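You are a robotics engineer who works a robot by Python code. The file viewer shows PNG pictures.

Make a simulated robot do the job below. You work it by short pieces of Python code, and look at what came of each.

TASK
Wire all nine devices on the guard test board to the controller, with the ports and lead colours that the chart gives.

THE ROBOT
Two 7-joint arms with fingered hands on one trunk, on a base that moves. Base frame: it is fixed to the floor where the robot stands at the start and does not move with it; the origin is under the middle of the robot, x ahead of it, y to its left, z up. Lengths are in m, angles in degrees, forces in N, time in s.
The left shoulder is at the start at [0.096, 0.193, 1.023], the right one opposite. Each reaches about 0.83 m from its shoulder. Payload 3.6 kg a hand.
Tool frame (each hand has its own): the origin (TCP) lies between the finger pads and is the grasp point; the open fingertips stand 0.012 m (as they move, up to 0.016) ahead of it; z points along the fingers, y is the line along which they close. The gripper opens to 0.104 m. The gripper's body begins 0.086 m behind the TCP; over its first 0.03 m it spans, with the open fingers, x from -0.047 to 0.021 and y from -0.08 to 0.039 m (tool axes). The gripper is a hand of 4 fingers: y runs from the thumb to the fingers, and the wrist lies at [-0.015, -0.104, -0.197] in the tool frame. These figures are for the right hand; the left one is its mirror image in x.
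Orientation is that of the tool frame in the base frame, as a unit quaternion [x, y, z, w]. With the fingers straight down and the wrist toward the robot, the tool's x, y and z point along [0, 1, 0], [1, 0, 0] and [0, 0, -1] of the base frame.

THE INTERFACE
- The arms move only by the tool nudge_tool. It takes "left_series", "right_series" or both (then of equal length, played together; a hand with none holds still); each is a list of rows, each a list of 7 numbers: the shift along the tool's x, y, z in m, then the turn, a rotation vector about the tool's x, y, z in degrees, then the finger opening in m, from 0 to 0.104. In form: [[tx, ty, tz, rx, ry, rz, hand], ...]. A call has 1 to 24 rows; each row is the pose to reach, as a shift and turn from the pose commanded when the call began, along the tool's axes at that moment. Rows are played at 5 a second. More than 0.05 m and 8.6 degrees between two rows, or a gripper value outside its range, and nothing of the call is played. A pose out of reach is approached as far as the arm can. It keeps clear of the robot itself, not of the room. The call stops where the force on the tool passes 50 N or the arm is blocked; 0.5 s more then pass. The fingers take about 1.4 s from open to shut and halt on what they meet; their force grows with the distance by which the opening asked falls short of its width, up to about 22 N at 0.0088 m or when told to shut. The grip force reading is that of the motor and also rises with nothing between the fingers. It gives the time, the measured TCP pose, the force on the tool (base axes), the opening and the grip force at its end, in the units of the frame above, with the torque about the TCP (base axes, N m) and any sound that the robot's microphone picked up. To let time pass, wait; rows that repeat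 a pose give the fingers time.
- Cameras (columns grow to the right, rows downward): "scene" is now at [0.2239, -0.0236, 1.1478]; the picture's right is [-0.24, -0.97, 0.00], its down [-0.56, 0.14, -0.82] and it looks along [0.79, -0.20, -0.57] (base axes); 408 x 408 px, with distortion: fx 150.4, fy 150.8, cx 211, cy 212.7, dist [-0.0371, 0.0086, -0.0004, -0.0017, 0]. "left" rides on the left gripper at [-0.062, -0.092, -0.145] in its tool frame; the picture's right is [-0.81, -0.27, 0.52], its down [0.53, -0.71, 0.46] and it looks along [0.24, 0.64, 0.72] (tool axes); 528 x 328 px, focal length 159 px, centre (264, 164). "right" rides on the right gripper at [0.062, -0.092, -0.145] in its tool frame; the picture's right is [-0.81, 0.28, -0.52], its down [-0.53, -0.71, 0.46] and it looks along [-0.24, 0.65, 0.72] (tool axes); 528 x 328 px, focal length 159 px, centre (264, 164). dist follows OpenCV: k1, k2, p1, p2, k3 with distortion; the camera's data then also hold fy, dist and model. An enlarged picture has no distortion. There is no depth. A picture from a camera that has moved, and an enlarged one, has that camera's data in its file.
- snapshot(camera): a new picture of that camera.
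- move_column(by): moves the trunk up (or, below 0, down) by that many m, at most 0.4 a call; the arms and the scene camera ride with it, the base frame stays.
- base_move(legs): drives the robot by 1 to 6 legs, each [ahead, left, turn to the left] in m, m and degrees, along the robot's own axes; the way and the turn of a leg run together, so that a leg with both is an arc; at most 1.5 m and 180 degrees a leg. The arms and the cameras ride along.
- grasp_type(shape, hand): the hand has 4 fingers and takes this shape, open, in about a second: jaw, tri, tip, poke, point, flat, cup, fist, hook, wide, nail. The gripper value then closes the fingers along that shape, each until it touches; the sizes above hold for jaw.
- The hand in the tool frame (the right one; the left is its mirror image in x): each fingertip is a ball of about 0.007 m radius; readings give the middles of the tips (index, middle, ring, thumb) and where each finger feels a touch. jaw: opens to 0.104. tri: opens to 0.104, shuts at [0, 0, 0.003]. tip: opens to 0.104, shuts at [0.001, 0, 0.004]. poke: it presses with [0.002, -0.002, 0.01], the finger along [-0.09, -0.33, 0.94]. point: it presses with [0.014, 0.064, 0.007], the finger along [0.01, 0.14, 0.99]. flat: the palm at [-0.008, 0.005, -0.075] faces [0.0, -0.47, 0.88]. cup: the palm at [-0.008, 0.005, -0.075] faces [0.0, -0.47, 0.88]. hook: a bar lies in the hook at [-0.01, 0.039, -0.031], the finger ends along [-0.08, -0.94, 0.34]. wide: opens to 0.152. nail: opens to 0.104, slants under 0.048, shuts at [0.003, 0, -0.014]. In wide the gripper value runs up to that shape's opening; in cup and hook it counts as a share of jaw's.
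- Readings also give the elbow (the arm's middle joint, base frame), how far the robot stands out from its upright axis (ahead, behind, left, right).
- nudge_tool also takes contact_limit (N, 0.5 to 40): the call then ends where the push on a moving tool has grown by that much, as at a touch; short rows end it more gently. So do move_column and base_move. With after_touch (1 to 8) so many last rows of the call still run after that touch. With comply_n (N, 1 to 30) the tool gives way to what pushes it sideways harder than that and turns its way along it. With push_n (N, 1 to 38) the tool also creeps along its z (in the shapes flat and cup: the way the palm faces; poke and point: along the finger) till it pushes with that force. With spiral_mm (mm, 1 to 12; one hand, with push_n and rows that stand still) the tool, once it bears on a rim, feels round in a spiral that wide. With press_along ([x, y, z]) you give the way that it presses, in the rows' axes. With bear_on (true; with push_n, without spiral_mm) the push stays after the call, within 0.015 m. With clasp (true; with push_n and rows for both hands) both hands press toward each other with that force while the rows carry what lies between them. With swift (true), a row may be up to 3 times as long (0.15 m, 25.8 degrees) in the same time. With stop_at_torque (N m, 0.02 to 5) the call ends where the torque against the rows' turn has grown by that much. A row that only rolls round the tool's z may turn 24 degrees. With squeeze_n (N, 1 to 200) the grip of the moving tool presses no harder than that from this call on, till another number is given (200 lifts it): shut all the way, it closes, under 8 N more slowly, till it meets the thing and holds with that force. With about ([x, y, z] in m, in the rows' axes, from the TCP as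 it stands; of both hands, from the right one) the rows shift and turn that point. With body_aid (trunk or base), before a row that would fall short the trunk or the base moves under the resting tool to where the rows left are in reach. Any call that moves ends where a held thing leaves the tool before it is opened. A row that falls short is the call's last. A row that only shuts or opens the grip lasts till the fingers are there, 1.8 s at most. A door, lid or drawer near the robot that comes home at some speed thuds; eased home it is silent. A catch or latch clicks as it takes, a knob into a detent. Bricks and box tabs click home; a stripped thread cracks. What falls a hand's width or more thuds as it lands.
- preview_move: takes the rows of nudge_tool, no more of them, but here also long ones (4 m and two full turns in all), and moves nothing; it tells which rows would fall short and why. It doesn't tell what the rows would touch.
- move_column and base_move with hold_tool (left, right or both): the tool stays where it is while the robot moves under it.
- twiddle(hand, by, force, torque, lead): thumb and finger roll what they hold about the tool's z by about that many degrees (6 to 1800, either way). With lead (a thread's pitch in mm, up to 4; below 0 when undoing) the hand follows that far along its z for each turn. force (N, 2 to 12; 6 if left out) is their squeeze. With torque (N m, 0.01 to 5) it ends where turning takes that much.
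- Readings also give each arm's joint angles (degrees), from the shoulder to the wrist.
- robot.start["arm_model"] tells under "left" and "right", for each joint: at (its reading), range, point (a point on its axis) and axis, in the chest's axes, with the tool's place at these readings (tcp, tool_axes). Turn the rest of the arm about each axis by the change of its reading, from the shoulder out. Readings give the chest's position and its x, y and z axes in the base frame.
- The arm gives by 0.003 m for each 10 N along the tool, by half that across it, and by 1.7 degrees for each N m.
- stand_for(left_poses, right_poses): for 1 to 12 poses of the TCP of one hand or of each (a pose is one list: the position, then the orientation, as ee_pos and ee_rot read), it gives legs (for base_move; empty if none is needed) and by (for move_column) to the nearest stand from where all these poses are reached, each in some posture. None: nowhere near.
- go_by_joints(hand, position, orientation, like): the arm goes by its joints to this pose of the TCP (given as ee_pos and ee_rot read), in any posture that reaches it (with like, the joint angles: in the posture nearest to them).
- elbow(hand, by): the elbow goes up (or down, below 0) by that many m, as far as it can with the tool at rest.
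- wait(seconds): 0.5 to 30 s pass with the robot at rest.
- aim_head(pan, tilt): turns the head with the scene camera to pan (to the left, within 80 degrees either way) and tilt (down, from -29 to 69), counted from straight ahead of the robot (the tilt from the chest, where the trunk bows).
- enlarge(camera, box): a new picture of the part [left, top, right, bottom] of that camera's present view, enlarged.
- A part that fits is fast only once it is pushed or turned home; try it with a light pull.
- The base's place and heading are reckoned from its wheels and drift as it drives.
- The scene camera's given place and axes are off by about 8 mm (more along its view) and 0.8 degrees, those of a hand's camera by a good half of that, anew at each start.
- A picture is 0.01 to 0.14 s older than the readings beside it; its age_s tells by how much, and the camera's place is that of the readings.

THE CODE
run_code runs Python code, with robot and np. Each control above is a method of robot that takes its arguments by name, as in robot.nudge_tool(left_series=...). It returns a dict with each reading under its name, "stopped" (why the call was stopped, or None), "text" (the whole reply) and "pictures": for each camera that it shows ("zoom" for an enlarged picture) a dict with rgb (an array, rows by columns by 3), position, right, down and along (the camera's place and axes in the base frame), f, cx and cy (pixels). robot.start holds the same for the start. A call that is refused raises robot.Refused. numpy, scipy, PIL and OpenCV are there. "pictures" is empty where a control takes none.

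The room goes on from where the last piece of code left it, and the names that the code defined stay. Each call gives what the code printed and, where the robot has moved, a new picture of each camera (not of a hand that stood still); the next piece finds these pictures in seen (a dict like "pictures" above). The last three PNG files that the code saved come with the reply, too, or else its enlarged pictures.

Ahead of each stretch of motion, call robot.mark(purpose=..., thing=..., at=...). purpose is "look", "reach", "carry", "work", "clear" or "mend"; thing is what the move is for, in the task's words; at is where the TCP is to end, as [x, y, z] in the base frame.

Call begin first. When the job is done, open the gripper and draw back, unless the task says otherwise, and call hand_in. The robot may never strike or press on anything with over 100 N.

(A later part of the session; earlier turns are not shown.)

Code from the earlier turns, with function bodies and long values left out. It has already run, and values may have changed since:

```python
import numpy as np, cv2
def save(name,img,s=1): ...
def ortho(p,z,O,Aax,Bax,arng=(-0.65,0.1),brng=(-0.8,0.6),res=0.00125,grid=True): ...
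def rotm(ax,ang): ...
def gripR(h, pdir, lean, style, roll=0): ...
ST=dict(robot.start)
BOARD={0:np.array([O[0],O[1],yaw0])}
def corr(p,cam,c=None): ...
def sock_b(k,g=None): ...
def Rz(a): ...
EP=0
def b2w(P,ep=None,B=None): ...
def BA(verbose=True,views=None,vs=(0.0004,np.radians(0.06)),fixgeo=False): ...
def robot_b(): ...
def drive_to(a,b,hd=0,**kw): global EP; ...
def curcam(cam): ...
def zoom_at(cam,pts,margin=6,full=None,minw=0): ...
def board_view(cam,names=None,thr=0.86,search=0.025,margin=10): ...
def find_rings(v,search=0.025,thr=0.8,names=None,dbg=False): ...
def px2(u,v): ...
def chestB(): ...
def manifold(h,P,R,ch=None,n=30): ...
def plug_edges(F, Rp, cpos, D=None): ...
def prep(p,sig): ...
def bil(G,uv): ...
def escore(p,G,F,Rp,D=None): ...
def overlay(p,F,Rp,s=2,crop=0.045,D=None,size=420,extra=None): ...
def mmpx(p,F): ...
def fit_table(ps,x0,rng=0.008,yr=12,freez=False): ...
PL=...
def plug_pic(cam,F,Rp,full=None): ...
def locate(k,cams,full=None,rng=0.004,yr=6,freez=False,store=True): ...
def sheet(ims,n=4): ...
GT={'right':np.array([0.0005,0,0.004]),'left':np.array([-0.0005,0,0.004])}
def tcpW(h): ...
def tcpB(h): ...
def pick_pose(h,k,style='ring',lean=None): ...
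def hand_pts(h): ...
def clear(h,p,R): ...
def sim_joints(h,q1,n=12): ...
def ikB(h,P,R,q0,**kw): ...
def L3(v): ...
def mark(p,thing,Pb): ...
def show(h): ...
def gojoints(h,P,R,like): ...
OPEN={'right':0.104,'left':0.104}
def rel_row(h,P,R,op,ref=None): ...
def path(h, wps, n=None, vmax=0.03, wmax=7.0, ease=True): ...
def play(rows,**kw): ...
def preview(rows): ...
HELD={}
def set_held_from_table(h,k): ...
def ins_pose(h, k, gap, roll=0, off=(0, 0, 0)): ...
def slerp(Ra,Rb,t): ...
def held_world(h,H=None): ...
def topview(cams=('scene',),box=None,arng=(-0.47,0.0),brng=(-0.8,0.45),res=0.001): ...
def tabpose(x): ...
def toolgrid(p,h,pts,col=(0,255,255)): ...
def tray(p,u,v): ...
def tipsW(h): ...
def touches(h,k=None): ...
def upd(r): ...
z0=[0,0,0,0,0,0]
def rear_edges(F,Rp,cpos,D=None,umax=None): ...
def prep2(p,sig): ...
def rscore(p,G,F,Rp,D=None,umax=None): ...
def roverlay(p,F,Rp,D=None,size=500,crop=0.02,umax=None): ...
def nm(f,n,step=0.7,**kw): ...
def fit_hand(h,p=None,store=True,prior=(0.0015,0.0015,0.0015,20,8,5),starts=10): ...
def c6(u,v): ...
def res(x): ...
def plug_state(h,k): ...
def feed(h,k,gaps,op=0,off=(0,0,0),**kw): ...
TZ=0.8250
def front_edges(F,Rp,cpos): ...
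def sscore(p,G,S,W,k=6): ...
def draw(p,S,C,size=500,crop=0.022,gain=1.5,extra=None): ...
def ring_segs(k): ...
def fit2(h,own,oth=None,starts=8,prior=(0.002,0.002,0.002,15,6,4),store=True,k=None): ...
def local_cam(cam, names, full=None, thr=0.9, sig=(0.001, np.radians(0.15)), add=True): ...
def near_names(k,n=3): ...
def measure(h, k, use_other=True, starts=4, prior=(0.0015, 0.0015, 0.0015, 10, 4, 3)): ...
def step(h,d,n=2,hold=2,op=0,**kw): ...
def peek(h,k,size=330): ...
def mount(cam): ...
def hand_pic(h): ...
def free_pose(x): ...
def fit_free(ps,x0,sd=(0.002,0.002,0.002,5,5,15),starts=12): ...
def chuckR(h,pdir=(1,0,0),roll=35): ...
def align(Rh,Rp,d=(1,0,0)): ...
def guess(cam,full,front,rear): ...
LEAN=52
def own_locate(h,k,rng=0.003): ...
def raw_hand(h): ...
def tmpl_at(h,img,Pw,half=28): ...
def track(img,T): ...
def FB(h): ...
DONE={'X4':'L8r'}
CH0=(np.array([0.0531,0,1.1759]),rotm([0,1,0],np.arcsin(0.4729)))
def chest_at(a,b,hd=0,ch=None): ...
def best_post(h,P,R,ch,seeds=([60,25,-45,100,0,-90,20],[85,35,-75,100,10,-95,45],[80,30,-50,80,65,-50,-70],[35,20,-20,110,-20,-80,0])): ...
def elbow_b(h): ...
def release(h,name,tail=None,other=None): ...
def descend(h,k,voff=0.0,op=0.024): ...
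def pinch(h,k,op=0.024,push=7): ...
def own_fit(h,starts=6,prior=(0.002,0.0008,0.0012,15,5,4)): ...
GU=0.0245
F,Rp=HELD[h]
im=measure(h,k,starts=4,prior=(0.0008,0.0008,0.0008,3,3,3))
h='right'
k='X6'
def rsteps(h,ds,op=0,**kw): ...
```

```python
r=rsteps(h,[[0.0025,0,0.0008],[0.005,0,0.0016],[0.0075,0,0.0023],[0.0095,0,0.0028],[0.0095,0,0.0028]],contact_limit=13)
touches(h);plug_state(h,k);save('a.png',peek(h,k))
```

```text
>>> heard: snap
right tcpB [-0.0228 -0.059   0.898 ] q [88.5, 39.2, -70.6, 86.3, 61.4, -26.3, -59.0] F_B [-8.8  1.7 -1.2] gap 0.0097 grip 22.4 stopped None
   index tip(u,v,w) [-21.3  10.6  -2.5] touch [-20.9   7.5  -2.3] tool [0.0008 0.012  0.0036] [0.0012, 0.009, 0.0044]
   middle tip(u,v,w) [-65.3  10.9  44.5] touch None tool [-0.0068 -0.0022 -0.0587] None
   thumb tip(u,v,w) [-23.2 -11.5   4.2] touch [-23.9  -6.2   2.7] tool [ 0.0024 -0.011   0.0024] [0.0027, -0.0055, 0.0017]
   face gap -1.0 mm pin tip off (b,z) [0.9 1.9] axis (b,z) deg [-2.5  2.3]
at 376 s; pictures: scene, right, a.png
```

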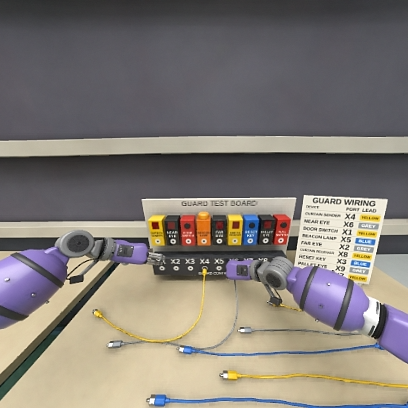

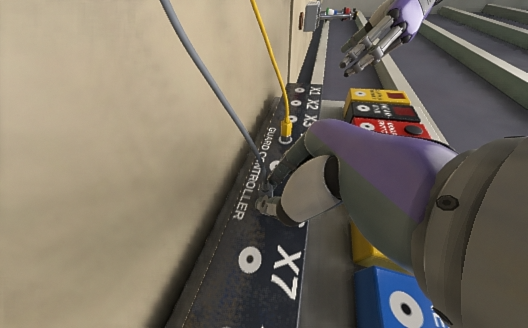

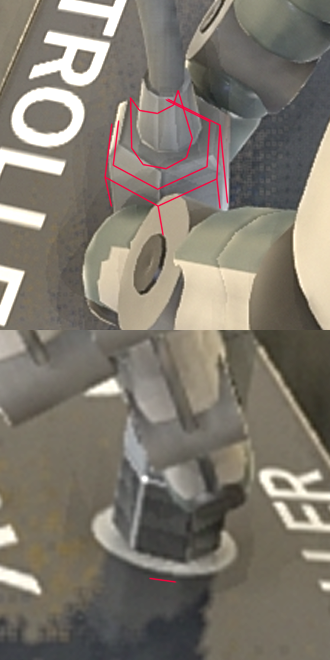

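```python
r=rsteps(h,[[-0.0035,-0.0003,-0.0008],[-0.007,-0.0006,-0.0015],[-0.007,-0.0006,-0.0015],[-0.007,-0.0006,-0.0015]])
a=peek(h,k);save('a.png',a)
if FB(h)[0]>1.5:
    release(h,'grey lead, plug in X6');DONE['X6']='L6r'
    F,Rp=tabpose([-0.254,0.125,90])
    ims=[]
    for c in ('scene','left','right'):
        z=zoom_at(c,[F+Rp[:,0]*0.06,F-Rp[:,0]*0.12],margin=10)
        if z is not None: ims.append(ortho(corr(z,c),TZ,b2w([0,0,0]),*Rz(BOARD[EP][2]).T[:2],arng=(-0.31,-0.19),brng=(-0.05,0.22),res=0.0004))
    save('b.png',np.vstack(ims))
```

```text
right tcpB [-0.0238 -0.0623  0.8963] q [87.7, 39.8, -70.2, 87.2, 60.0, -26.1, -58.1] F_B [ 1.8  3.3 -0.9] gap 0.0083 grip 21.5 stopped None
right tcpB [-0.0606 -0.0619  0.9309] q [86.5, 44.7, -66.2, 99.9, 52.6, -33.0, -48.3] F_B [ 0.2 -0.9  0.1] gap 0.0316 grip 0.1 stopped None
at 386 s; pictures: scene, right, a.png, b.png
```

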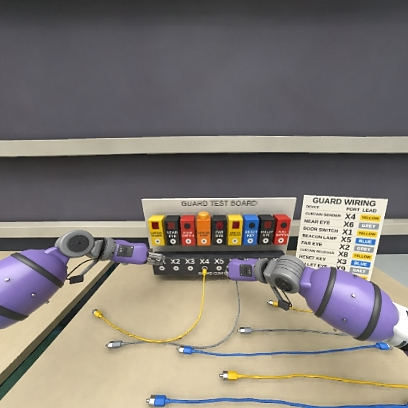

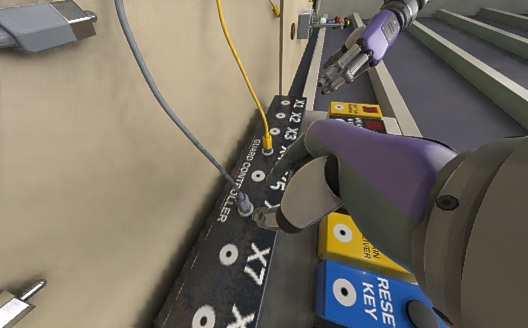

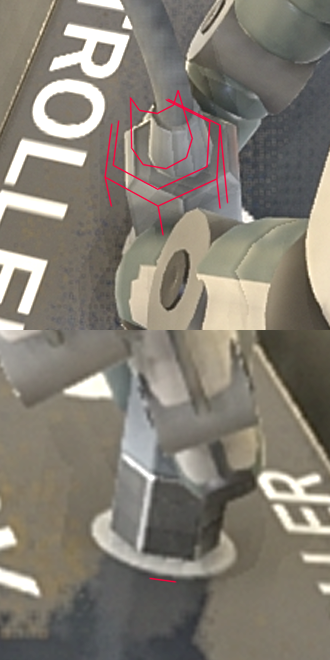

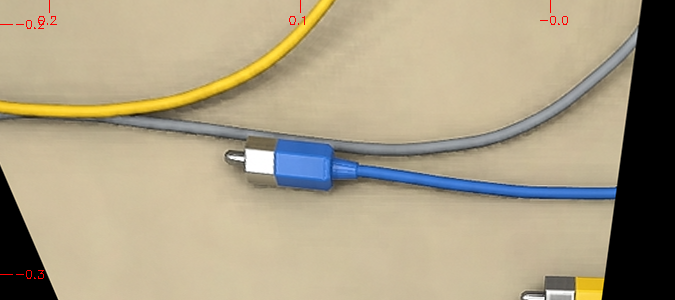

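```python
PL['L5l']=[-0.255,0.1205,86]
ims,x=locate('L5l',['left','scene'])
ims2,x=locate('L5r',['scene','right'])
save('a.png',sheet(ims+ims2,4))
HELD0={'right':(np.array([-0.0115,0.0005,0.0205]),np.array([[-0.588,0,-0.809],[0,1,0],[0.809,0,-0.588]]))}
Mx=np.diag([-1,1,1.])
HELD0['left']=(Mx@HELD0['right'][0],Mx@HELD0['right'][1]@np.diag([1,-1,1.]))
print(np.linalg.det(HELD0['left'][1]))
def nom_ins(h,k,gap=0.0):
    s=HELD.get(h);HELD[h]=HELD0[h];o=ins_pose(h,k,gap)
    if s is not None: HELD[h]=s
    return o
def margins(base,items):
    ch=chest_at(*base);out=[]
    for h,k in items:
        P,R=pick_pose(h,k) if k in PL else nom_ins(h,k)
        b=best_post(h,P,R,ch)
        out.append('%s %s: '%(h[0],k)+('--' if b is None else 'm%.0f q4 %.0f q6 %.0f ez %.2f'%(b[0],b[1][3],b[1][5],b[2][2])))
    print(base,' | '.join(out))
print(CH0, chestB())
for base in [(-0.75,-0.17,0),(-0.73,-0.17,0),(-0.73,-0.15,0),(-0.72,-0.19,0)]:
    margins(base,[('left','L5l'),('right','L5r'),('right','X5'),('left','BL'),('left','X5'),('right','BL')])
```

```text
L5l [-0.2535  0.1208 83.9905] score 0.59 moved [1.5 0.3]
L5r [ -0.2526  -0.48   -88.8167] score 0.51 moved [ 0.5 -5.2]
1.000225
(array([0.0531, 0.    , 1.1759]), array([[ 0.8811,  0.    ,  0.4729],
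       [ 0.    ,  1.    ,  0.    ],
       [-0.4729,  0.    ,  0.8811]])) (array([-0.6518,  0.0286,  1.1765]), array([[ 0.8811, -0.0055,  0.473 ],
       [ 0.0048,  1.    ,  0.0026],
       [-0.473 ,  0.    ,  0.8811]]))
(-0.75, -0.17, 0) l L5l: m29 q4 115 q6 -83 ez 0.86 | r L5r: m31 q4 113 q6 -84 ez 0.86 | r X5: m16 q4 39 q6 -16 ez 1.09 | l BL: m63 q4 70 q6 -52 ez 1.08 | l X5: m62 q4 68 q6 -32 ez 1.05 | r BL: m4 q4 27 q6 -30 ez 1.15
(-0.73, -0.17, 0) l L5l: m25 q4 119 q6 -83 ez 0.86 | r L5r: m27 q4 117 q6 -84 ez 0.86 | r X5: m20 q4 51 q6 -20 ez 1.08 | l BL: m65 q4 77 q6 -50 ez 1.08 | l X5: m66 q4 75 q6 -28 ez 1.05 | r BL: m10 q4 43 q6 -33 ez 1.14
(-0.73, -0.15, 0) l L5l: m26 q4 118 q6 -84 ez 0.86 | r L5r: m27 q4 117 q6 -84 ez 0.86 | r X5: m24 q4 55 q6 -20 ez 1.09 | l BL: m65 q4 79 q6 -49 ez 1.08 | l X5: m65 q4 76 q6 -26 ez 1.06 | r BL: m15 q4 49 q6 -34 ez 1.14
(-0.72, -0.19, 0) l L5l: m22 q4 122 q6 -90 ez 0.88 | r L5r: m26 q4 118 q6 -85 ez 0.86 | r X5: m18 q4 50 q6 -22 ez 1.08 | l BL: m64 q4 78 q6 -51 ez 1.08 | l X5: m66 q4 77 q6 -36 ez 1.03 | r BL: m7 q4 41 q6 -33 ez 1.15
at 392 s; pictures: a.png
```

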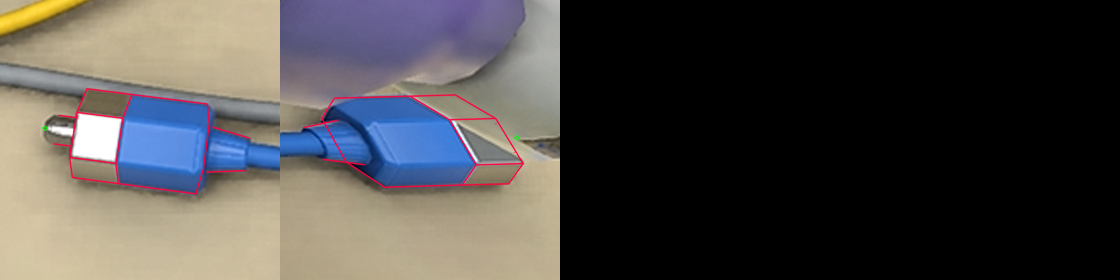

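```python
mark('reach','blue lead, both plugs',pick_pose('left','L5l')[0])
r=upd(robot.grasp_type(shape='tip',hand='left'));OPEN['left']=0.104;show('left')
r=drive_to(-0.73,-0.15,0)
def relocate(cams=('scene','left','right')):
    for c in cams: board_view(c)
    BA(verbose=False);print('robot',robot_b(),'board',BOARD[EP])
relocate()
show('left');show('right')
```

```text
left tcpB [-0.0605  0.2694  0.98  ] q [79.8, 51.2, -38.4, 88.2, 89.4, -56.9, -87.2] F_B [ 0.8  0.  -0.4] gap 0.0985 grip 0.0 stopped None
drive [-0.027 -0.177] 0.0 stopped None now [-0.7309 -0.1427  0.1818]
scene f 430.4 {'NE': 0.94, 'DS': 0.96, 'BL': 0.97, 'FE': 0.95, 'CR': 0.98, 'RK': 0.95, 'PE': 0.95, 'PS': 0.96, 'X5': 0.96, 'X7': 0.96, 'X8': 0.96} mean off [-0.1  0.   0.4]
left f 231.7 {'DS': 0.99, 'PS': 0.96, 'X2': 0.98, 'X3': 0.98, 'X5': 0.99, 'X7': 0.98, 'X8': 0.97, 'X9': 0.96} mean off [-0.  -1.5 -0.5]
right f 292.8 {'CS': 0.94, 'NE': 0.97, 'DS': 0.98, 'BL': 0.87, 'X1': 0.95, 'X2': 0.96, 'X5': 0.89, 'X7': 0.98, 'X8': 0.97, 'X9': 0.89} mean off [-0.  -3.4  0.3]
robot [-0.7312 -0.1441  0.3011] board [ 1.1492  0.0622 -0.4346]
left tcpB [-0.0878  0.0916  0.9794] q [79.8, 51.2, -38.5, 88.2, 89.4, -56.9, -87.1] F_B [-0.5  1.  -0.6] gap 0.0985 grip 0.1 stopped None
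right tcpB [-0.0864 -0.2394  0.932 ] q [86.6, 44.8, -66.3, 99.8, 52.9, -32.9, -48.5] F_B [-0.  -0.7  0.2] gap 0.0316 grip 0.0 stopped None
at 396 s; pictures: scene, right, left, 591_zoom.png, 593_zoom.png, 595_zoom.png
```

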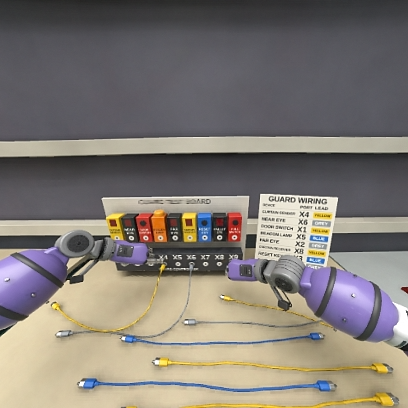

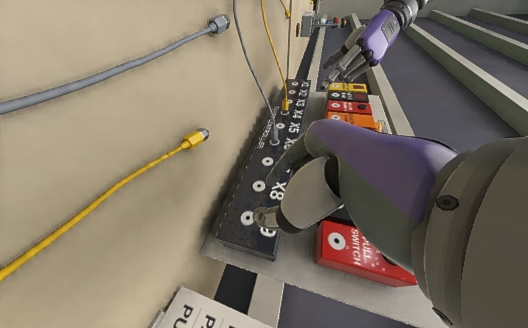

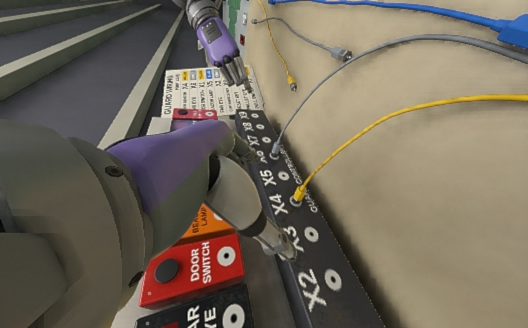

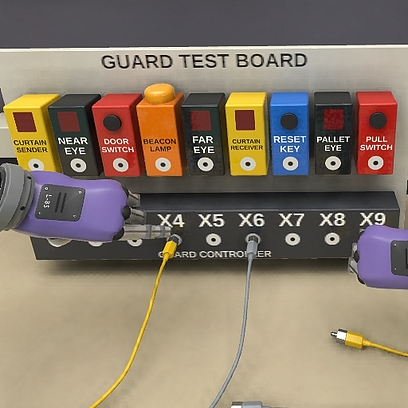

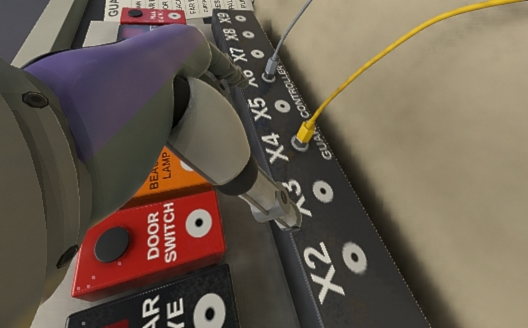

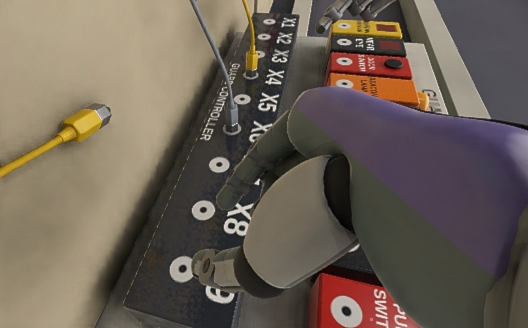

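```python
full={c:curcam(c) for c in ('scene','left','right')}
IM=[]
for k,cs in [('L5l',['scene','left']),('L5r',['scene']),('L7l',['scene','right','left']),('L9l',['scene','right']),('L4l',['scene']),('L4r',['scene']),('L3l',['scene']),('L3r',['scene'])]:
    ims,x=locate(k,cs,full,rng=0.006);IM+=ims
save('a.png',sheet(IM,4))
save('b.png',topview(arng=(-0.44,0.02),brng=(-0.8,0.5),res=0.00125))
```

```text
L5l [-0.2541  0.1203 83.5516] score 0.44 moved [-0.5 -0.5]
L5r [ -0.2522  -0.4794 -88.7239] score 0.50 moved [0.4 0.6]
L7l [-0.2054 -0.0577 91.1308] score 0.33 moved [-1.5  0.3]
L9l [-0.1083 -0.1823 72.8068] score 0.57 moved [ 0.9 -0.3]
L4l [-0.3093  0.0024 88.2227] score 0.66 moved [-0.8  0.1]
L4r [ -0.3265  -0.5982 -91.5634] score 0.60 moved [-0.5 -6.2]
L3l [-0.3508  0.1673 89.1065] score 0.64 moved [-1.2  0.9]
L3r [ -0.3568  -0.4328 -90.6789] score 0.55 moved [-1.8 -4.8]
at 396 s; pictures: a.png, b.png
```

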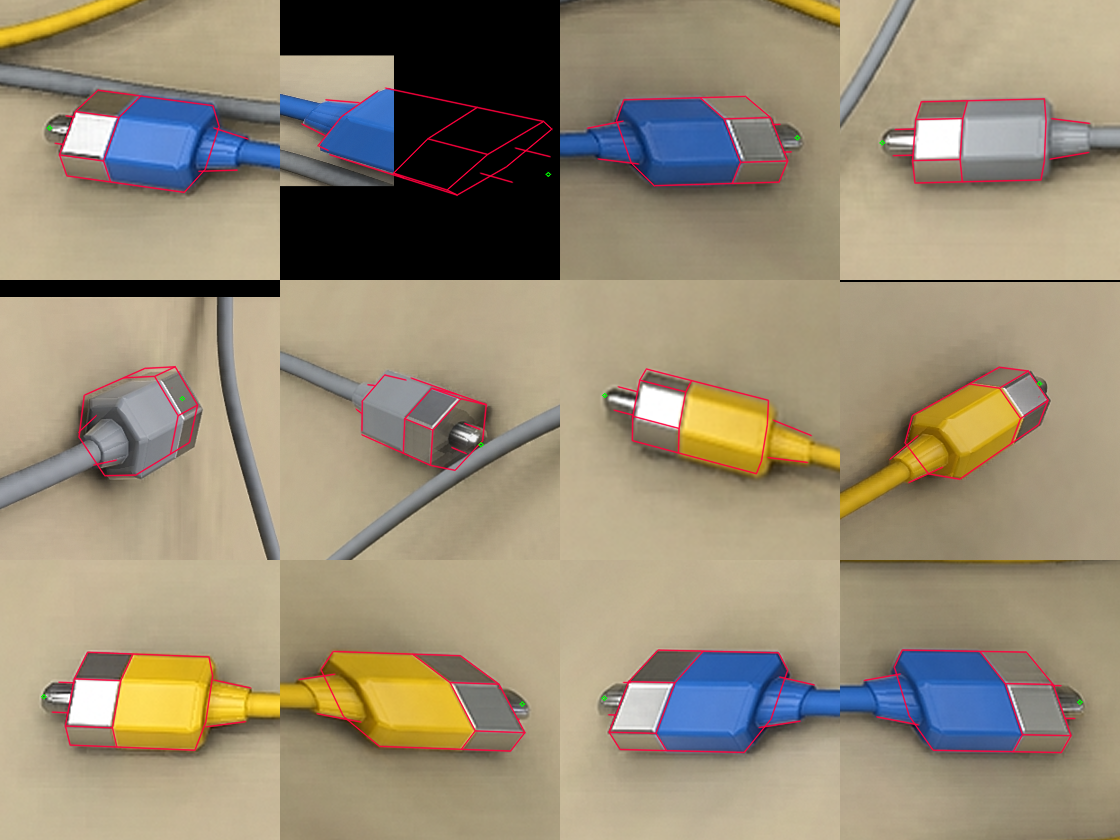

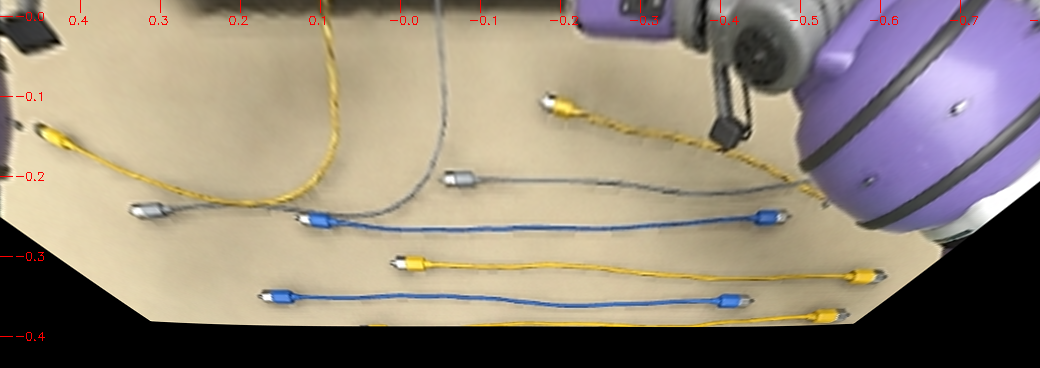

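```python
def path2(W,vmax=0.03,wmax=7.0):
    n=max(len(path(h,w,vmax=vmax,wmax=wmax)) for h,w in W.items())
    return {h:path(h,w,n=n,vmax=vmax,wmax=wmax) for h,w in W.items()}
def hover_wps(h,k,op=0.024,up=0.035,lift=0.0):
    Pg,Rg=pick_pose(h,k);p0,R0=tcpB(h);P=Pg.copy();P[2]=0.8305+up
    mid=p0+(P-p0)*0.6;mid[2]=max(mid[2],P[2]+0.03)+lift
    return [(mid,slerp(R0,Rg,0.6),op),(P,Rg,op)]
def go2(W,**kw):
    rows=path2(W,**kw);t=preview(rows)
    if t.count('every row is in reach')<1 or 'short' in t: print(t);return None
    r=play(rows)
    for h in W: print('  elbow',h,elbow_b(h),'err',np.round((tcpB(h)[0]-W[h][-1][0])*1e3,1))
    return r
mark('reach','blue lead, both plugs',pick_pose('left','L5l')[0])
W={'left':hover_wps('left','L5l',0.022),'right':hover_wps('right','L5r')}
rows=path2(W);print(len(rows['left']));print(preview(rows))
```

```text
14
every row is in reach
left fingertips at the last pose, as now bent (base frame): [[1.006, 0.228, 0.864], [0.936, 0.232, 0.902], [0.936, 0.237, 0.919], [0.907, 0.289, 0.864]]
right fingertips at the last pose, as now bent (base frame): [[0.75, -0.254, 0.863], [0.739, -0.21, 0.901], [0.735, -0.213, 0.919], [0.708, -0.234, 0.864]]
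at 396 s; pictures: scene
```

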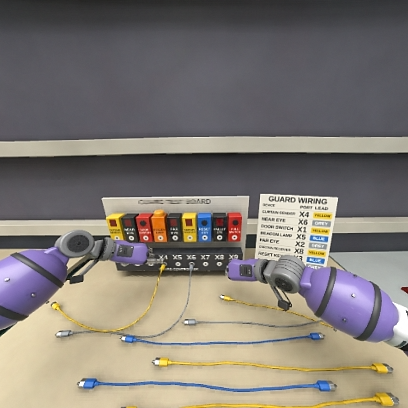

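```python
r=go2(W)
def check_hover(items):
    IM=[];full={c:curcam(c) for c in ('scene','left','right')}
    for h,k in items:
        ims,x=locate(k,['scene',h],full,rng=0.003,yr=3,store=False);IM+=ims
        print('   tips',np.round(np.array(ST[h+'_fingertips'])[[0,3]]*1e3,1).tolist())
    return sheet(IM,4)
save('a.png',check_hover([('left','L5l'),('right','L5r')]))
```

```text
left tcpB [-0.2565  0.0983  0.8656] q [51.2, 32.1, -47.5, 122.6, -23.0, -107.0, 11.8] F_B [-0.3 -0.1 -1.4] gap 0.0207 grip 0.1 stopped None
right tcpB [-0.2535 -0.4505  0.8651] q [52.3, 41.7, -45.3, 121.6, -15.3, -105.8, 18.5] F_B [-0.5  0.2  0.1] gap 0.0249 grip 0.1 stopped None
  elbow left [-0.5366  0.1911  0.9206] err [0.6 4.4 0.1]
  elbow right [-0.538  -0.5298  0.9508] err [-0.7  2.3 -0.4]
L5l [-0.2539  0.1226 84.1844] score 0.42 moved [0.2 2.3]
   tips [[0.5, 18.1, 4.2], [0.1, -19.3, 3.7]]
L5r [ -0.2519  -0.4796 -88.5638] score 0.43 moved [ 0.3 -0.2]
   tips [[0.1, 18.5, 3.8], [-0.2, -19.8, 3.0]]
at 399 s; pictures: scene, right, left, a.png
```

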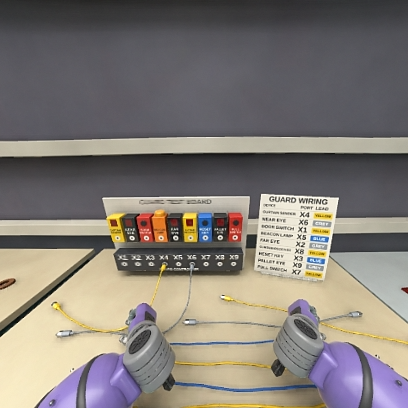

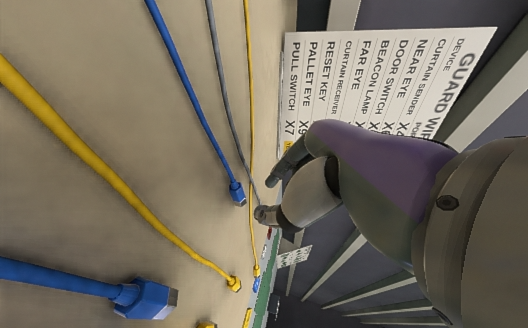

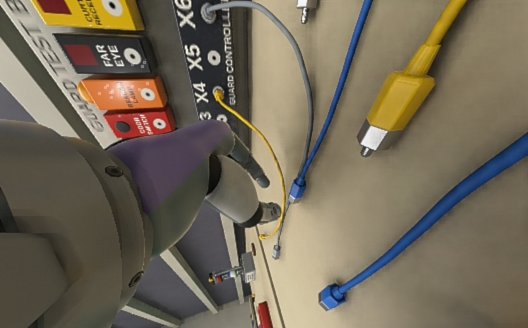

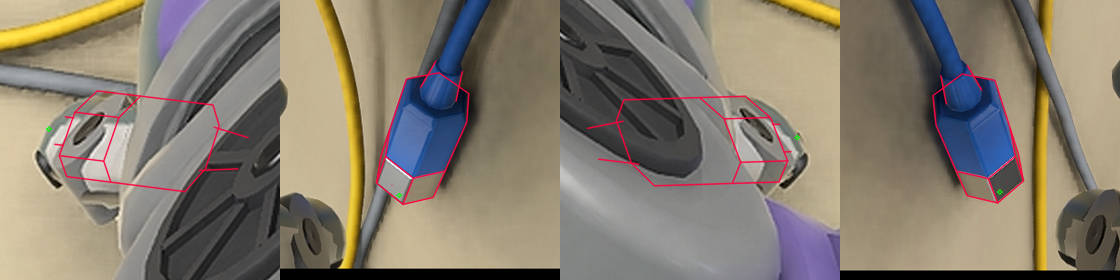

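```python
h='left';k='L5l'
Pg,Rg=pick_pose(h,k);p0,R0=tcpB(h)
def at(P,z,da=0): return np.array([P[0]+da,P[1],z])
rl=[rel_row(h,at(p0+(Pg-p0)*s,z,da),slerp(R0,Rg,s),0.022) for s,z,da in [(0.3,0.860,0),(0.7,0.851,0),(1,0.842,0),(1,0.8365,0),(1,0.8345,-0.003),(1,0.8345,-0.009),(1,0.8338,-0.014),(1,0.832,-0.016),(1,0.8305,-0.016)]]
rr=descend('right','L5r');rr=rr+[rr[-1]]*2
r=play({'left':rl,'right':rr})
touches('left','L5l');touches('right','L5r')
ims=[]
for h,k in [('left','L5l'),('right','L5r')]:
    hp=hand_pic(h);F,Rp=tabpose(PL[k]);ims.append(draw(hp,rear_edges(F,Rp,hp['position'])[0],b2w(tcpB(h)[0]),crop=0.035))
save('a.png',np.hstack(ims))
```

```text
left tcpB [-0.2755  0.0909  0.8312] q [46.7, 31.7, -49.8, 120.9, -27.2, -104.9, 15.9] F_B [-1.   0.2  0.3] gap 0.0203 grip 0.0 stopped None
right tcpB [-0.2514 -0.4538  0.8311] q [50.5, 41.6, -47.6, 117.0, -16.7, -101.5, 22.2] F_B [ 0.3 -0.9  0.4] gap 0.0249 grip 0.1 stopped None
   index tip(u,v,w) [-27.9  -0.1   4. ] touch None tool [0.0005 0.0181 0.0042] None
   middle tip(u,v,w) [-63.5  22.2  42.7] touch None tool [ 0.0092 -0.0043 -0.0475] None
   thumb tip(u,v,w) [-28.8  37.3   4. ] touch [-24.1  41.5  -4.2] tool [ 0.0001 -0.0193  0.0037] [-0.0034, -0.0235, 0.0124]
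   index tip(u,v,w) [-22.7  19.8   3.6] touch None tool [0.0001 0.0185 0.0038] None
   middle tip(u,v,w) [-57.8  -1.7  41.8] touch None tool [-0.0084 -0.0033 -0.0473] None
   thumb tip(u,v,w) [-23.1 -18.4   4.5] touch None tool [-0.0002 -0.0198  0.003 ] None
at 401 s; pictures: scene, right, left, a.png
```

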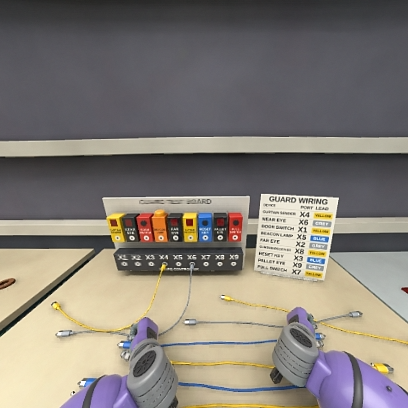

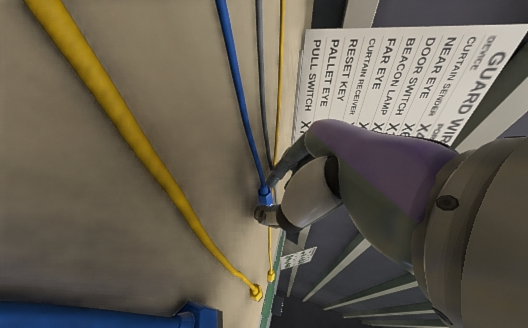

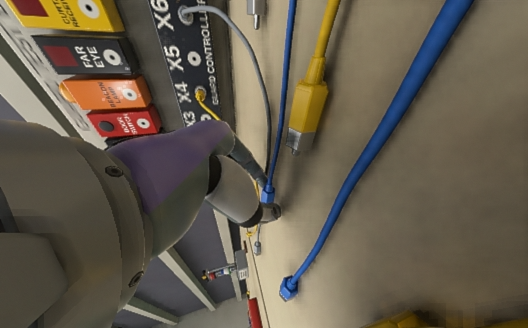

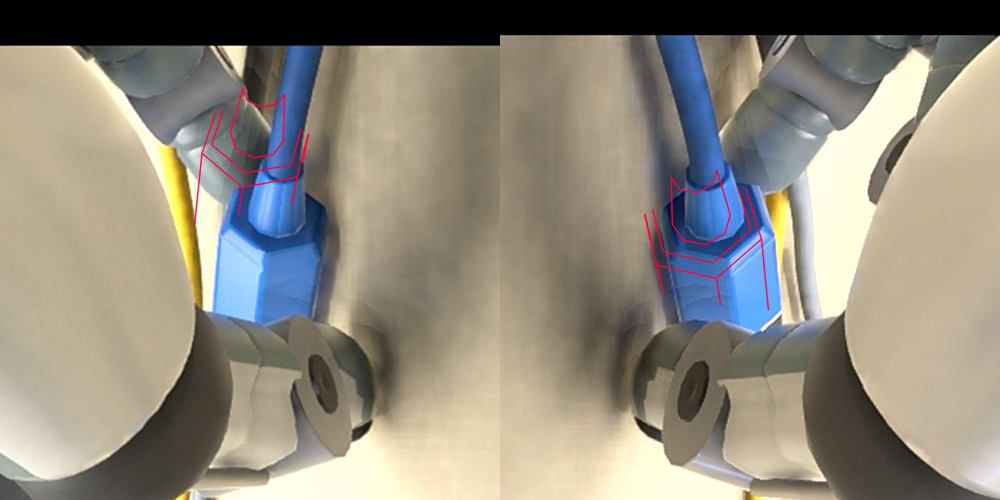

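```python
def table_in_hand(h,x):
    p,R=tcpB(h);a,b,y=x;return R.T@(np.array([a,b,TZ])-p),R.T@Rz(np.radians(y))
def hand_to_table(h):
    p,R=tcpB(h);F,Rp=HELD[h];Fb=p+R@F;u=R@Rp[:,0];return [Fb[0],Fb[1],np.degrees(np.arctan2(u[1],u[0]))],Fb[2],np.degrees(u[2])
HELD['left']=table_in_hand('left',[-0.268,0.1203,86]);a=own_fit('left',prior=(0.004,0.004,0.002,20,2,6));print(hand_to_table('left'))
HELD['right']=table_in_hand('right',PL['L5r']);b=own_fit('right',prior=(0.002,0.002,0.002,10,2,3));print(hand_to_table('right'),PL['L5r'])
save('a.png',np.hstack([a,b]))
```

```text
fit [0.64 0.  ] shift [-0.1  3.   1.5] roll,pitch,yaw [4.4 1.1 0.7] pin tip moves [-0.1  3.4  0.9]
   fit [0.64 0.  ] shift [0.4 2.8 1.4] roll,pitch,yaw [4.4 0.8 1.1] pin tip moves [0.4 3.4 1. ]
   index tip(u,v,w) [-27.1 -15.5   3.6] touch None tool [0.0005 0.0181 0.0042] None
   middle tip(u,v,w) [-62.   11.5  39.6] touch None tool [ 0.0092 -0.0043 -0.0475] None
   thumb tip(u,v,w) [-25.9  21.8   0.7] touch [-20.8  25.1  -7.6] tool [ 0.0001 -0.0193  0.0037] [-0.0034, -0.0235, 0.0124]
([np.float64(-0.27126738885592555), np.float64(0.12040646473483352), np.float64(86.67612826876119)], np.float64(0.8261226113075897), np.float64(-1.0943613128393834))
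   fit [0.61 0.  ] shift [0.1 1.5 1.6] roll,pitch,yaw [0.6 0.1 2. ] pin tip moves [0.1 2.6 1.6]
   fit [0.61 0.  ] shift [0.1 1.4 1.6] roll,pitch,yaw [0.6 0.  1.8] pin tip moves [0.  2.4 1.6]
   index tip(u,v,w) [-22.2  18.4   1.8] touch None tool [0.0001 0.0185 0.0038] None
   middle tip(u,v,w) [-58.1  -1.5  40.2] touch None tool [-0.0084 -0.0033 -0.0473] None
   thumb tip(u,v,w) [-23.9 -19.8   3.2] touch None tool [-0.0002 -0.0198  0.003 ] None
([np.float64(-0.2499268094995898), np.float64(-0.47950889424721244), np.float64(-86.76993983498673)], np.float64(0.8265666961560695), np.float64(-0.0830233936565446)) [np.float64(-0.25215502926814276), np.float64(-0.4794221339164648), np.float64(-88.72385975120575)]
at 401 s; pictures: a.png
```

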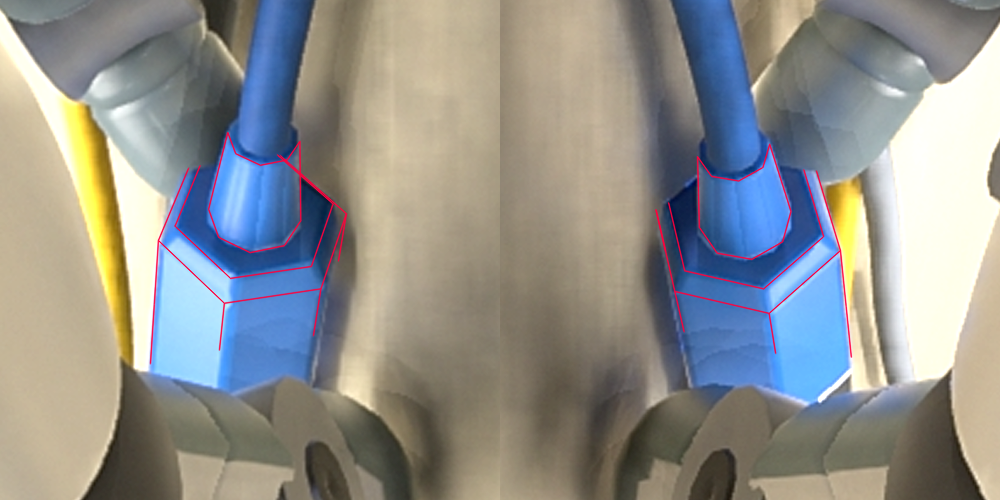

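```python
def pinch(h,k,op=0.024,push=7,shift=(0,0,0)):
    p,R=tcpB(h);dn=R.T@np.array([0,0,-1.0]);s=R.T@np.array(shift,float)
    row=lambda f,o:[float(v) for v in s*f]+[0,0,0,o]
    r=play({h:[row(0.7,op)]+[row(1,op)]*3+[row(1,0.0)]*2},push_n=push,press_along=L3(dn),squeeze_n=200);touches(h,k)
    p,R=tcpB(h);a,b,y=PL[k];F=R.T@(np.array([a,b,TZ])-p);Rp=R.T@Rz(np.radians(y))
    G=F-Rp[:,0]*GU;G=G+Rp[:,1]*((GT[h]-G)@Rp[:,1])+Rp[:,2]*((GT[h]-G)@Rp[:,2]-0.002)
    HELD[h]=(G+Rp[:,0]*(GU-0.002),Rp);return r
PL['L5l']=[-0.2713,0.1204,86.7];PL['L5r']=[-0.251,-0.4795,-88]
pinch('left','L5l',0.022,shift=(0.001,0.004,0))
pinch('right','L5r',0.024)
ims=[]
for h in ('left','right'):
    F,Rp=HELD[h];HELD[h]=(F,Rp@rotm([1,0,0],np.radians(10 if h=='right' else -10)))
    ims.append(own_fit(h,starts=6,prior=(0.002,0.0012,0.0015,12,4,4)))
save('a.png',np.hstack(ims))
```

```text
left tcpB [-0.272   0.0966  0.8303] q [46.6, 32.2, -49.4, 120.5, -27.1, -103.9, 16.2] F_B [2.2 0.  6.5] gap 0.0129 grip 22.0 stopped None
   index tip(u,v,w) [-21.1 -14.9   3. ] touch [-20.4 -11.9   0.3] tool [0.0002 0.0141 0.0042] [-0.0016, 0.011, 0.0063]
   middle tip(u,v,w) [-57.2   4.7  42.5] touch None tool [ 0.0087 -0.0033 -0.0494] None
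   thumb tip(u,v,w) [-21.7  11.6   3.5] touch [-21.    6.4   1.8] tool [-0.0004 -0.0124  0.0022] [-0.0012, -0.0072, 0.0041]
right tcpB [-0.2505 -0.4532  0.8295] q [50.3, 41.4, -47.9, 116.7, -17.7, -101.0, 22.6] F_B [1.8 0.3 6.6] gap 0.009 grip 7.1 stopped None
   index tip(u,v,w) [-22.1  17.8   0.9] touch [-18.   18.3  -4.7] tool [0.0005 0.0164 0.0054] [0.0024, 0.0169, 0.0121]
   middle tip(u,v,w) [-58.8  -3.   39.3] touch None tool [-0.0077 -0.0045 -0.047 ] None
   thumb tip(u,v,w) [-24.  -12.4   2.4] touch [-20.9  -9.9  -1.8] tool [ 0.0001 -0.0138  0.0031] [0.0016, -0.0113, 0.0082]
   fit [0.58 0.  ] shift [ 1.9 -0.6  1.3] roll,pitch,yaw [-0.9  0.7 -0.3] pin tip moves [ 1.9 -0.8  1. ]
   fit [0.51 0.  ] shift [ 1.  -0.5  2.3] roll,pitch,yaw [17.6 -1.  -1.9] pin tip moves [ 0.9 -1.6  2.9]
   index tip(u,v,w) [-22.1 -12.7  -3. ] touch [-20.1 -10.3  -2.3] tool [-0.0015  0.0134  0.004 ] [-0.0002, 0.0108, 0.0053]
   middle tip(u,v,w) [-65.3  -3.7  45.6] touch None tool [ 0.0085 -0.0024 -0.059 ] None
   thumb tip(u,v,w) [-21.5  10.6   4.3] touch [-22.4   7.    1.5] tool [ 0.0005 -0.0109  0.0018] [-0.0016, -0.0068, 0.0025]
   fit [0.64 0.  ] shift [-0.   1.3  1. ] roll,pitch,yaw [-12.    0.5  -0.9] pin tip moves [-0.   0.8  0.7]
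   fit [0.55 0.  ] shift [-1.1  0.8  1.3] roll,pitch,yaw [16.6  0.6  0. ] pin tip moves [-1.1  0.8  1. ]
   index tip(u,v,w) [-20.4  15.3   0.2] touch [-16.2  16.   -5.4] tool [0.0005 0.0164 0.0054] [0.0024, 0.0169, 0.0121]
   middle tip(u,v,w) [-57.1  -7.3  37.4] touch None tool [-0.0077 -0.0045 -0.047 ] None
   thumb tip(u,v,w) [-21.8 -15.    0.7] touch [-18.7 -12.3  -3.5] tool [ 0.0001 -0.0138  0.0031] [0.0016, -0.0113, 0.0082]
at 405 s; pictures: scene, right, left, a.png
```

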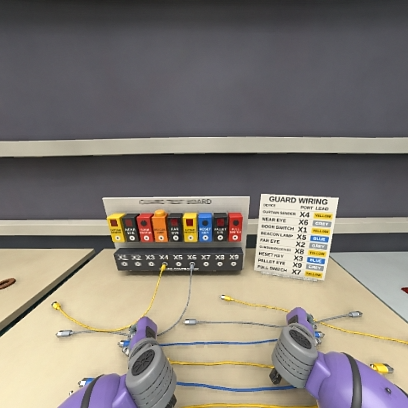

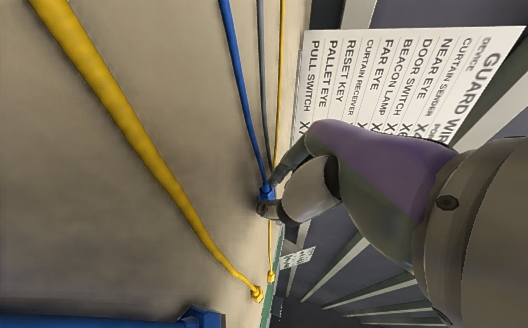

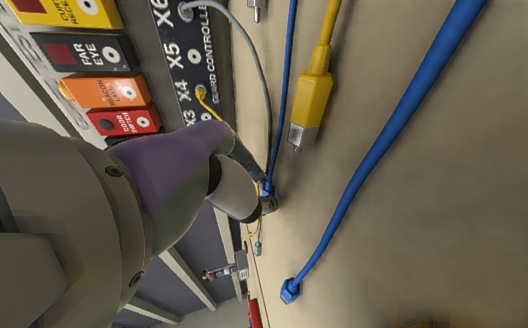

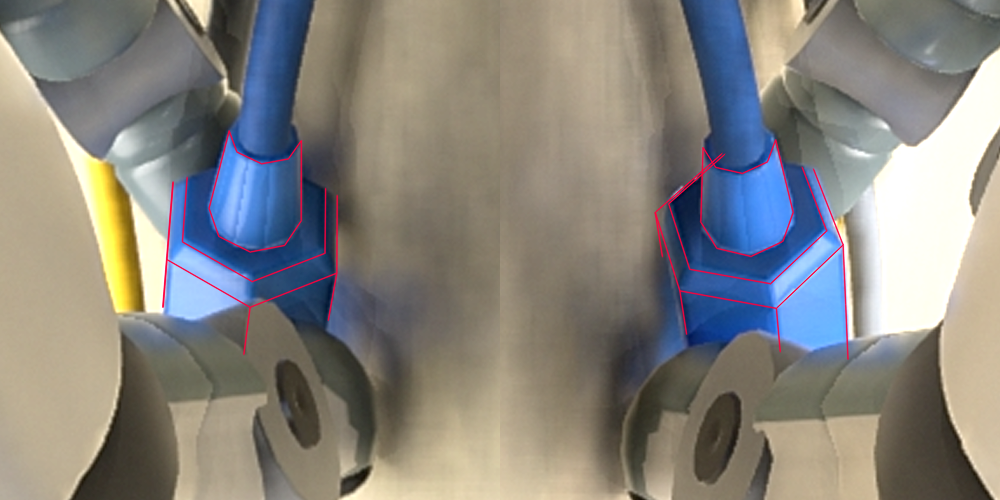

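```python
h='right';p,R=tcpB(h);dn=R.T@np.array([0,0,-1.0])
r=play({h:[z0+[0.0]]*4},push_n=3.5,press_along=L3(dn));touches(h)
```

```text
right tcpB [-0.2531 -0.4539  0.8303] q [50.4, 41.5, -47.7, 116.9, -17.2, -101.3, 22.3] F_B [ 0.8 -0.4  2.7] gap 0.0089 grip 21.9 stopped None
   index tip(u,v,w) [-21.4  10.9  -0.1] touch [-20.2   7.4   1.2] tool [0.0012 0.012  0.0046] [-0.0006, 0.0086, 0.0047]
   middle tip(u,v,w) [-64.8  -6.1  43.3] touch None tool [-0.0077 -0.003  -0.0566] None
   thumb tip(u,v,w) [-22.5 -12.9   1.9] touch [-23.3  -8.3  -0.3] tool [-0.0004 -0.0117  0.0019] [0.002, -0.0072, 0.0027]
at 406 s; pictures: scene
```

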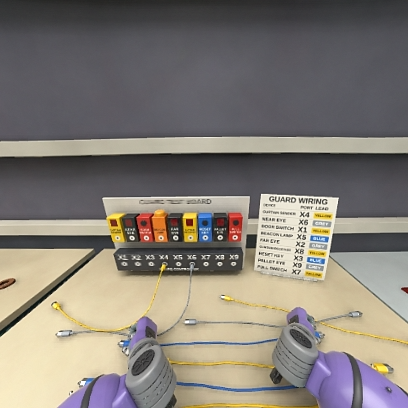

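```python
def fit_rolls(h,prior=(0.002,0.0012,0.0015,6,4,4)):
    # try both roll families, keep the better edge score
    base=HELD[h];own=hand_pic(h);best=None;sg=1 if h=='right' else -1
    import io,contextlib
    for dr in (0,12,-12):
        HELD[h]=(base[0],base[1]@rotm([1,0,0],np.radians(dr*sg)))
        with contextlib.redirect_stdout(io.StringIO()): im=fit2(h,own,None,starts=2,prior=prior)
        P,R=tcpW(h);F,Rp=HELD[h];G=prep2(own,max(0.8,0.22*mmpx(own,P+R@F)));s=sscore(own,G,*rear_edges(P+R@F,R@Rp,own['position']))
        print('   roll start',dr,'score %.3f'%s,'F',np.round(F*1e3,1),'axis',np.round(Rp[:,0],3),'roll %.0f'%np.degrees(np.arcsin(-Rp[1,2]*np.sign(Rp[1,1]))))
        if best is None or s>best[0]: best=(s,HELD[h],im)
    HELD[h]=best[1];return best[2]
a=fit_rolls('right');b=fit_rolls('left');save('a.png',np.hstack([b,a]))
def carry_wps(h,P,R,zmid=0.95,final=True):
    p0,R0=tcpB(h);mid=p0+(P-p0)*0.55;mid[0]=min(mid[0],-0.14);mid[2]=max(zmid,mid[2])
    w=[(p0+(P-p0)*[0.02,0.03,0]+[0,0,0.028],slerp(R0,R,0.03),0),(mid,slerp(R0,R,0.62),0)]
    if final: w.append((P+[-0.03,0,0.004],R,0))
    return w+[(P,R,0)]
def vantage(h,k,lat=0.2,a=-0.065,dz=0.1,lean=LEAN):
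    s=sock_b(k);return np.array([a,s[1]+(lat if h=='left' else -lat),s[2]+dz]),gripR(h,[1,0,0],lean,'ring')
W={'right':carry_wps('right',*ins_pose('right','X5',0.019)),'left':carry_wps('left',*vantage('left','X5'),final=False)}
rows=path2(W,vmax=0.028,wmax=6);print(len(rows['left']));print(preview(rows))
```

```text
roll start 0 score 0.521 F [-10.6   0.6  21.1] axis [-0.577 -0.009  0.817] roll 0
   roll start 12 score 0.519 F [-10.7   1.   21.4] axis [-0.575 -0.002  0.818] roll 0
   roll start -12 score 0.425 F [-10.2   2.7  21.9] axis [-0.463  0.01   0.886] roll -16
   roll start 0 score 0.577 F [12.2 -0.2 21.2] axis [ 0.606 -0.041  0.795] roll -10
   roll start 12 score 0.576 F [11.9 -0.6 20.6] axis [ 0.604 -0.041  0.796] roll -11
   roll start -12 score 0.508 F [13.3  0.1 19.8] axis [ 0.636 -0.028  0.771] roll 9
22
every row is in reach
left fingertips at the last pose, as now bent (base frame): [[1.171, 0.256, 0.984], [1.138, 0.288, 1.031], [1.144, 0.287, 1.047], [1.18, 0.278, 0.986]]
right fingertips at the last pose, as now bent (base frame): [[1.119, 0.088, 0.891], [1.073, 0.092, 0.933], [1.075, 0.088, 0.952], [1.108, 0.067, 0.893]]
at 406 s; pictures: scene, a.png
```

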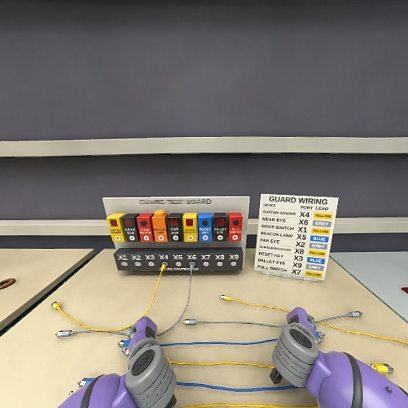

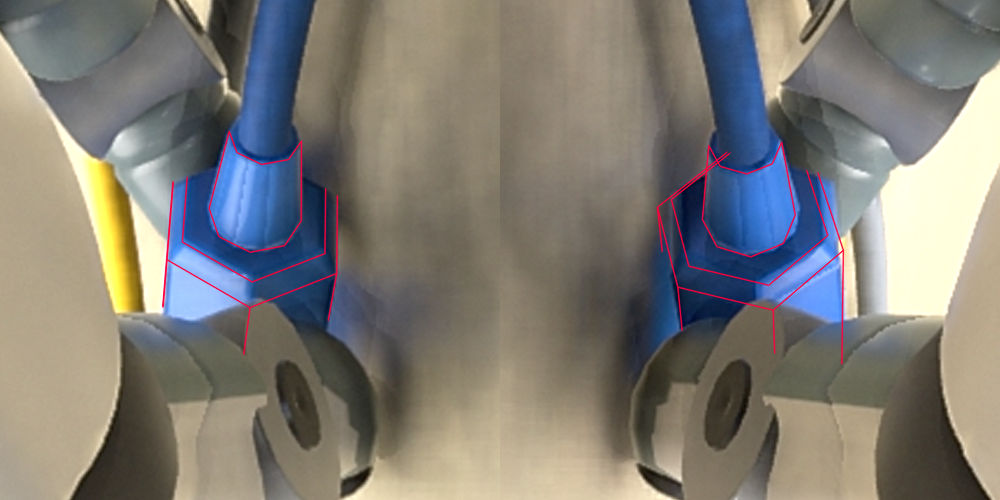

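```python
if '_rear_edges0' not in globals(): _rear_edges0=rear_edges
def rear_edges(F,Rp,cpos,D=None,umax=None):
    S,W=_rear_edges0(F,Rp,cpos,D,umax);return S,W*18/W.sum()
a=fit_rolls('right');b=fit_rolls('left');save('a.png',np.hstack([b,a]))
```

```text
roll start 0 score 0.492 F [-9.3  1.4 19.7] axis [-0.559  0.042  0.828] roll 2
   roll start 12 score 0.536 F [-12.    1.3  20.1] axis [-0.609  0.007  0.793] roll 13
   roll start -12 score 0.473 F [-10.5   0.6  21.1] axis [-0.574 -0.009  0.819] roll -5
   roll start 0 score 0.595 F [12.2 -0.2 21.3] axis [ 0.605 -0.041  0.795] roll -10
   roll start 12 score 0.595 F [12.2 -0.3 21.3] axis [ 0.605 -0.044  0.795] roll -11
   roll start -12 score 0.503 F [ 9.9  0.5 21.3] axis [ 0.561 -0.004  0.828] roll -0
at 406 s; pictures: a.png
```

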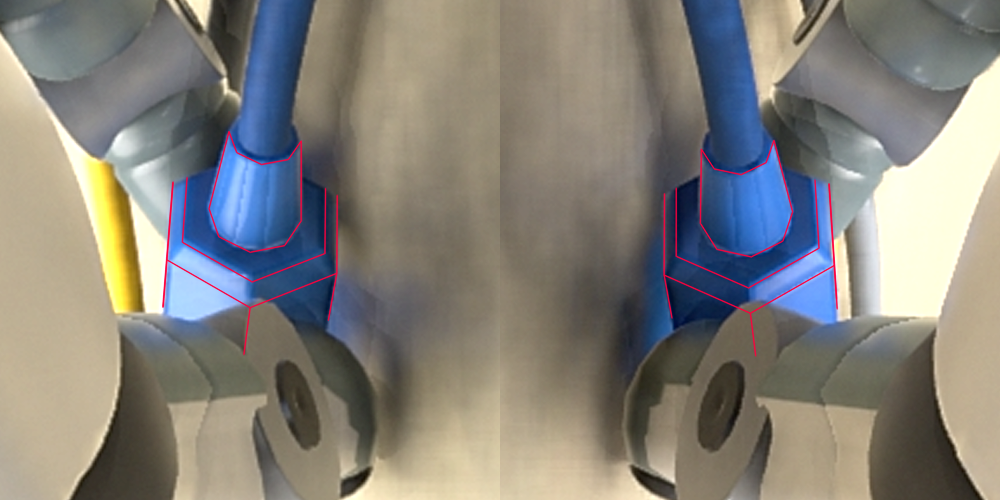

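```python
mark('carry','blue lead, to X5 and the beacon lamp',ins_pose('right','X5',0)[0])
W={'right':carry_wps('right',*ins_pose('right','X5',0.017)),'left':carry_wps('left',*vantage('left','X5'),final=False)}
r=go2(W,vmax=0.028,wmax=6)
touches('left');touches('right')
if r and not r['stopped']:
    im=measure('right','X5');save('a.png',im)
```

```text
right tcpB [-0.2189 -0.3815  0.9013] q [58.8, 38.6, -48.8, 125.5, -10.7, -99.4, 7.7] F_B [ 0.6 -0.4  0.9] gap 0.0083 grip 10.1 stopped stopped in row 7 (left hand): the held thing left the tool; the commanded pose is now the measured one
left tcpB [-0.2523  0.1069  0.8859] q [48.3, 42.2, -43.6, 131.2, -13.8, -95.3, 6.6] F_B [-0.7  0.4  0. ] gap 0.0001 grip 4.6 stopped stopped in row 7 (left hand): the held thing left the tool; the commanded pose is now the measured one
  elbow right [-0.5114 -0.5172  0.9537] err [-178.6 -380.4    5.5]
  elbow left [-0.5602  0.2384  0.9459] err [-187.3  -93.1 -107.1]
   index tip(u,v,w) [-21.4  -5.1  -2.1] touch None tool [-0.0015  0.0061  0.0052] None
   middle tip(u,v,w) [-56.2  -0.6  39.1] touch None tool [ 0.0087 -0.0044 -0.0469] None
   thumb tip(u,v,w) [-20.7   6.9   2.5] touch None tool [ 0.0004 -0.0065  0.0039] None
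   index tip(u,v,w) [-20.3  10.4  -3.3] touch [-20.5   6.9  -1.3] tool [0.0012 0.012  0.0046] [0.0003, 0.0082, 0.0037]
   middle tip(u,v,w) [-65.3   7.   44.5] touch None tool [-0.0079 -0.0021 -0.059 ] None
   thumb tip(u,v,w) [-21.9 -13.9   2.9] touch [-21.2  -8.8   1.1] tool [ 0.0015 -0.013   0.003 ] [0.0016, -0.0077, 0.0039]
at 408 s; pictures: scene, right, left
```

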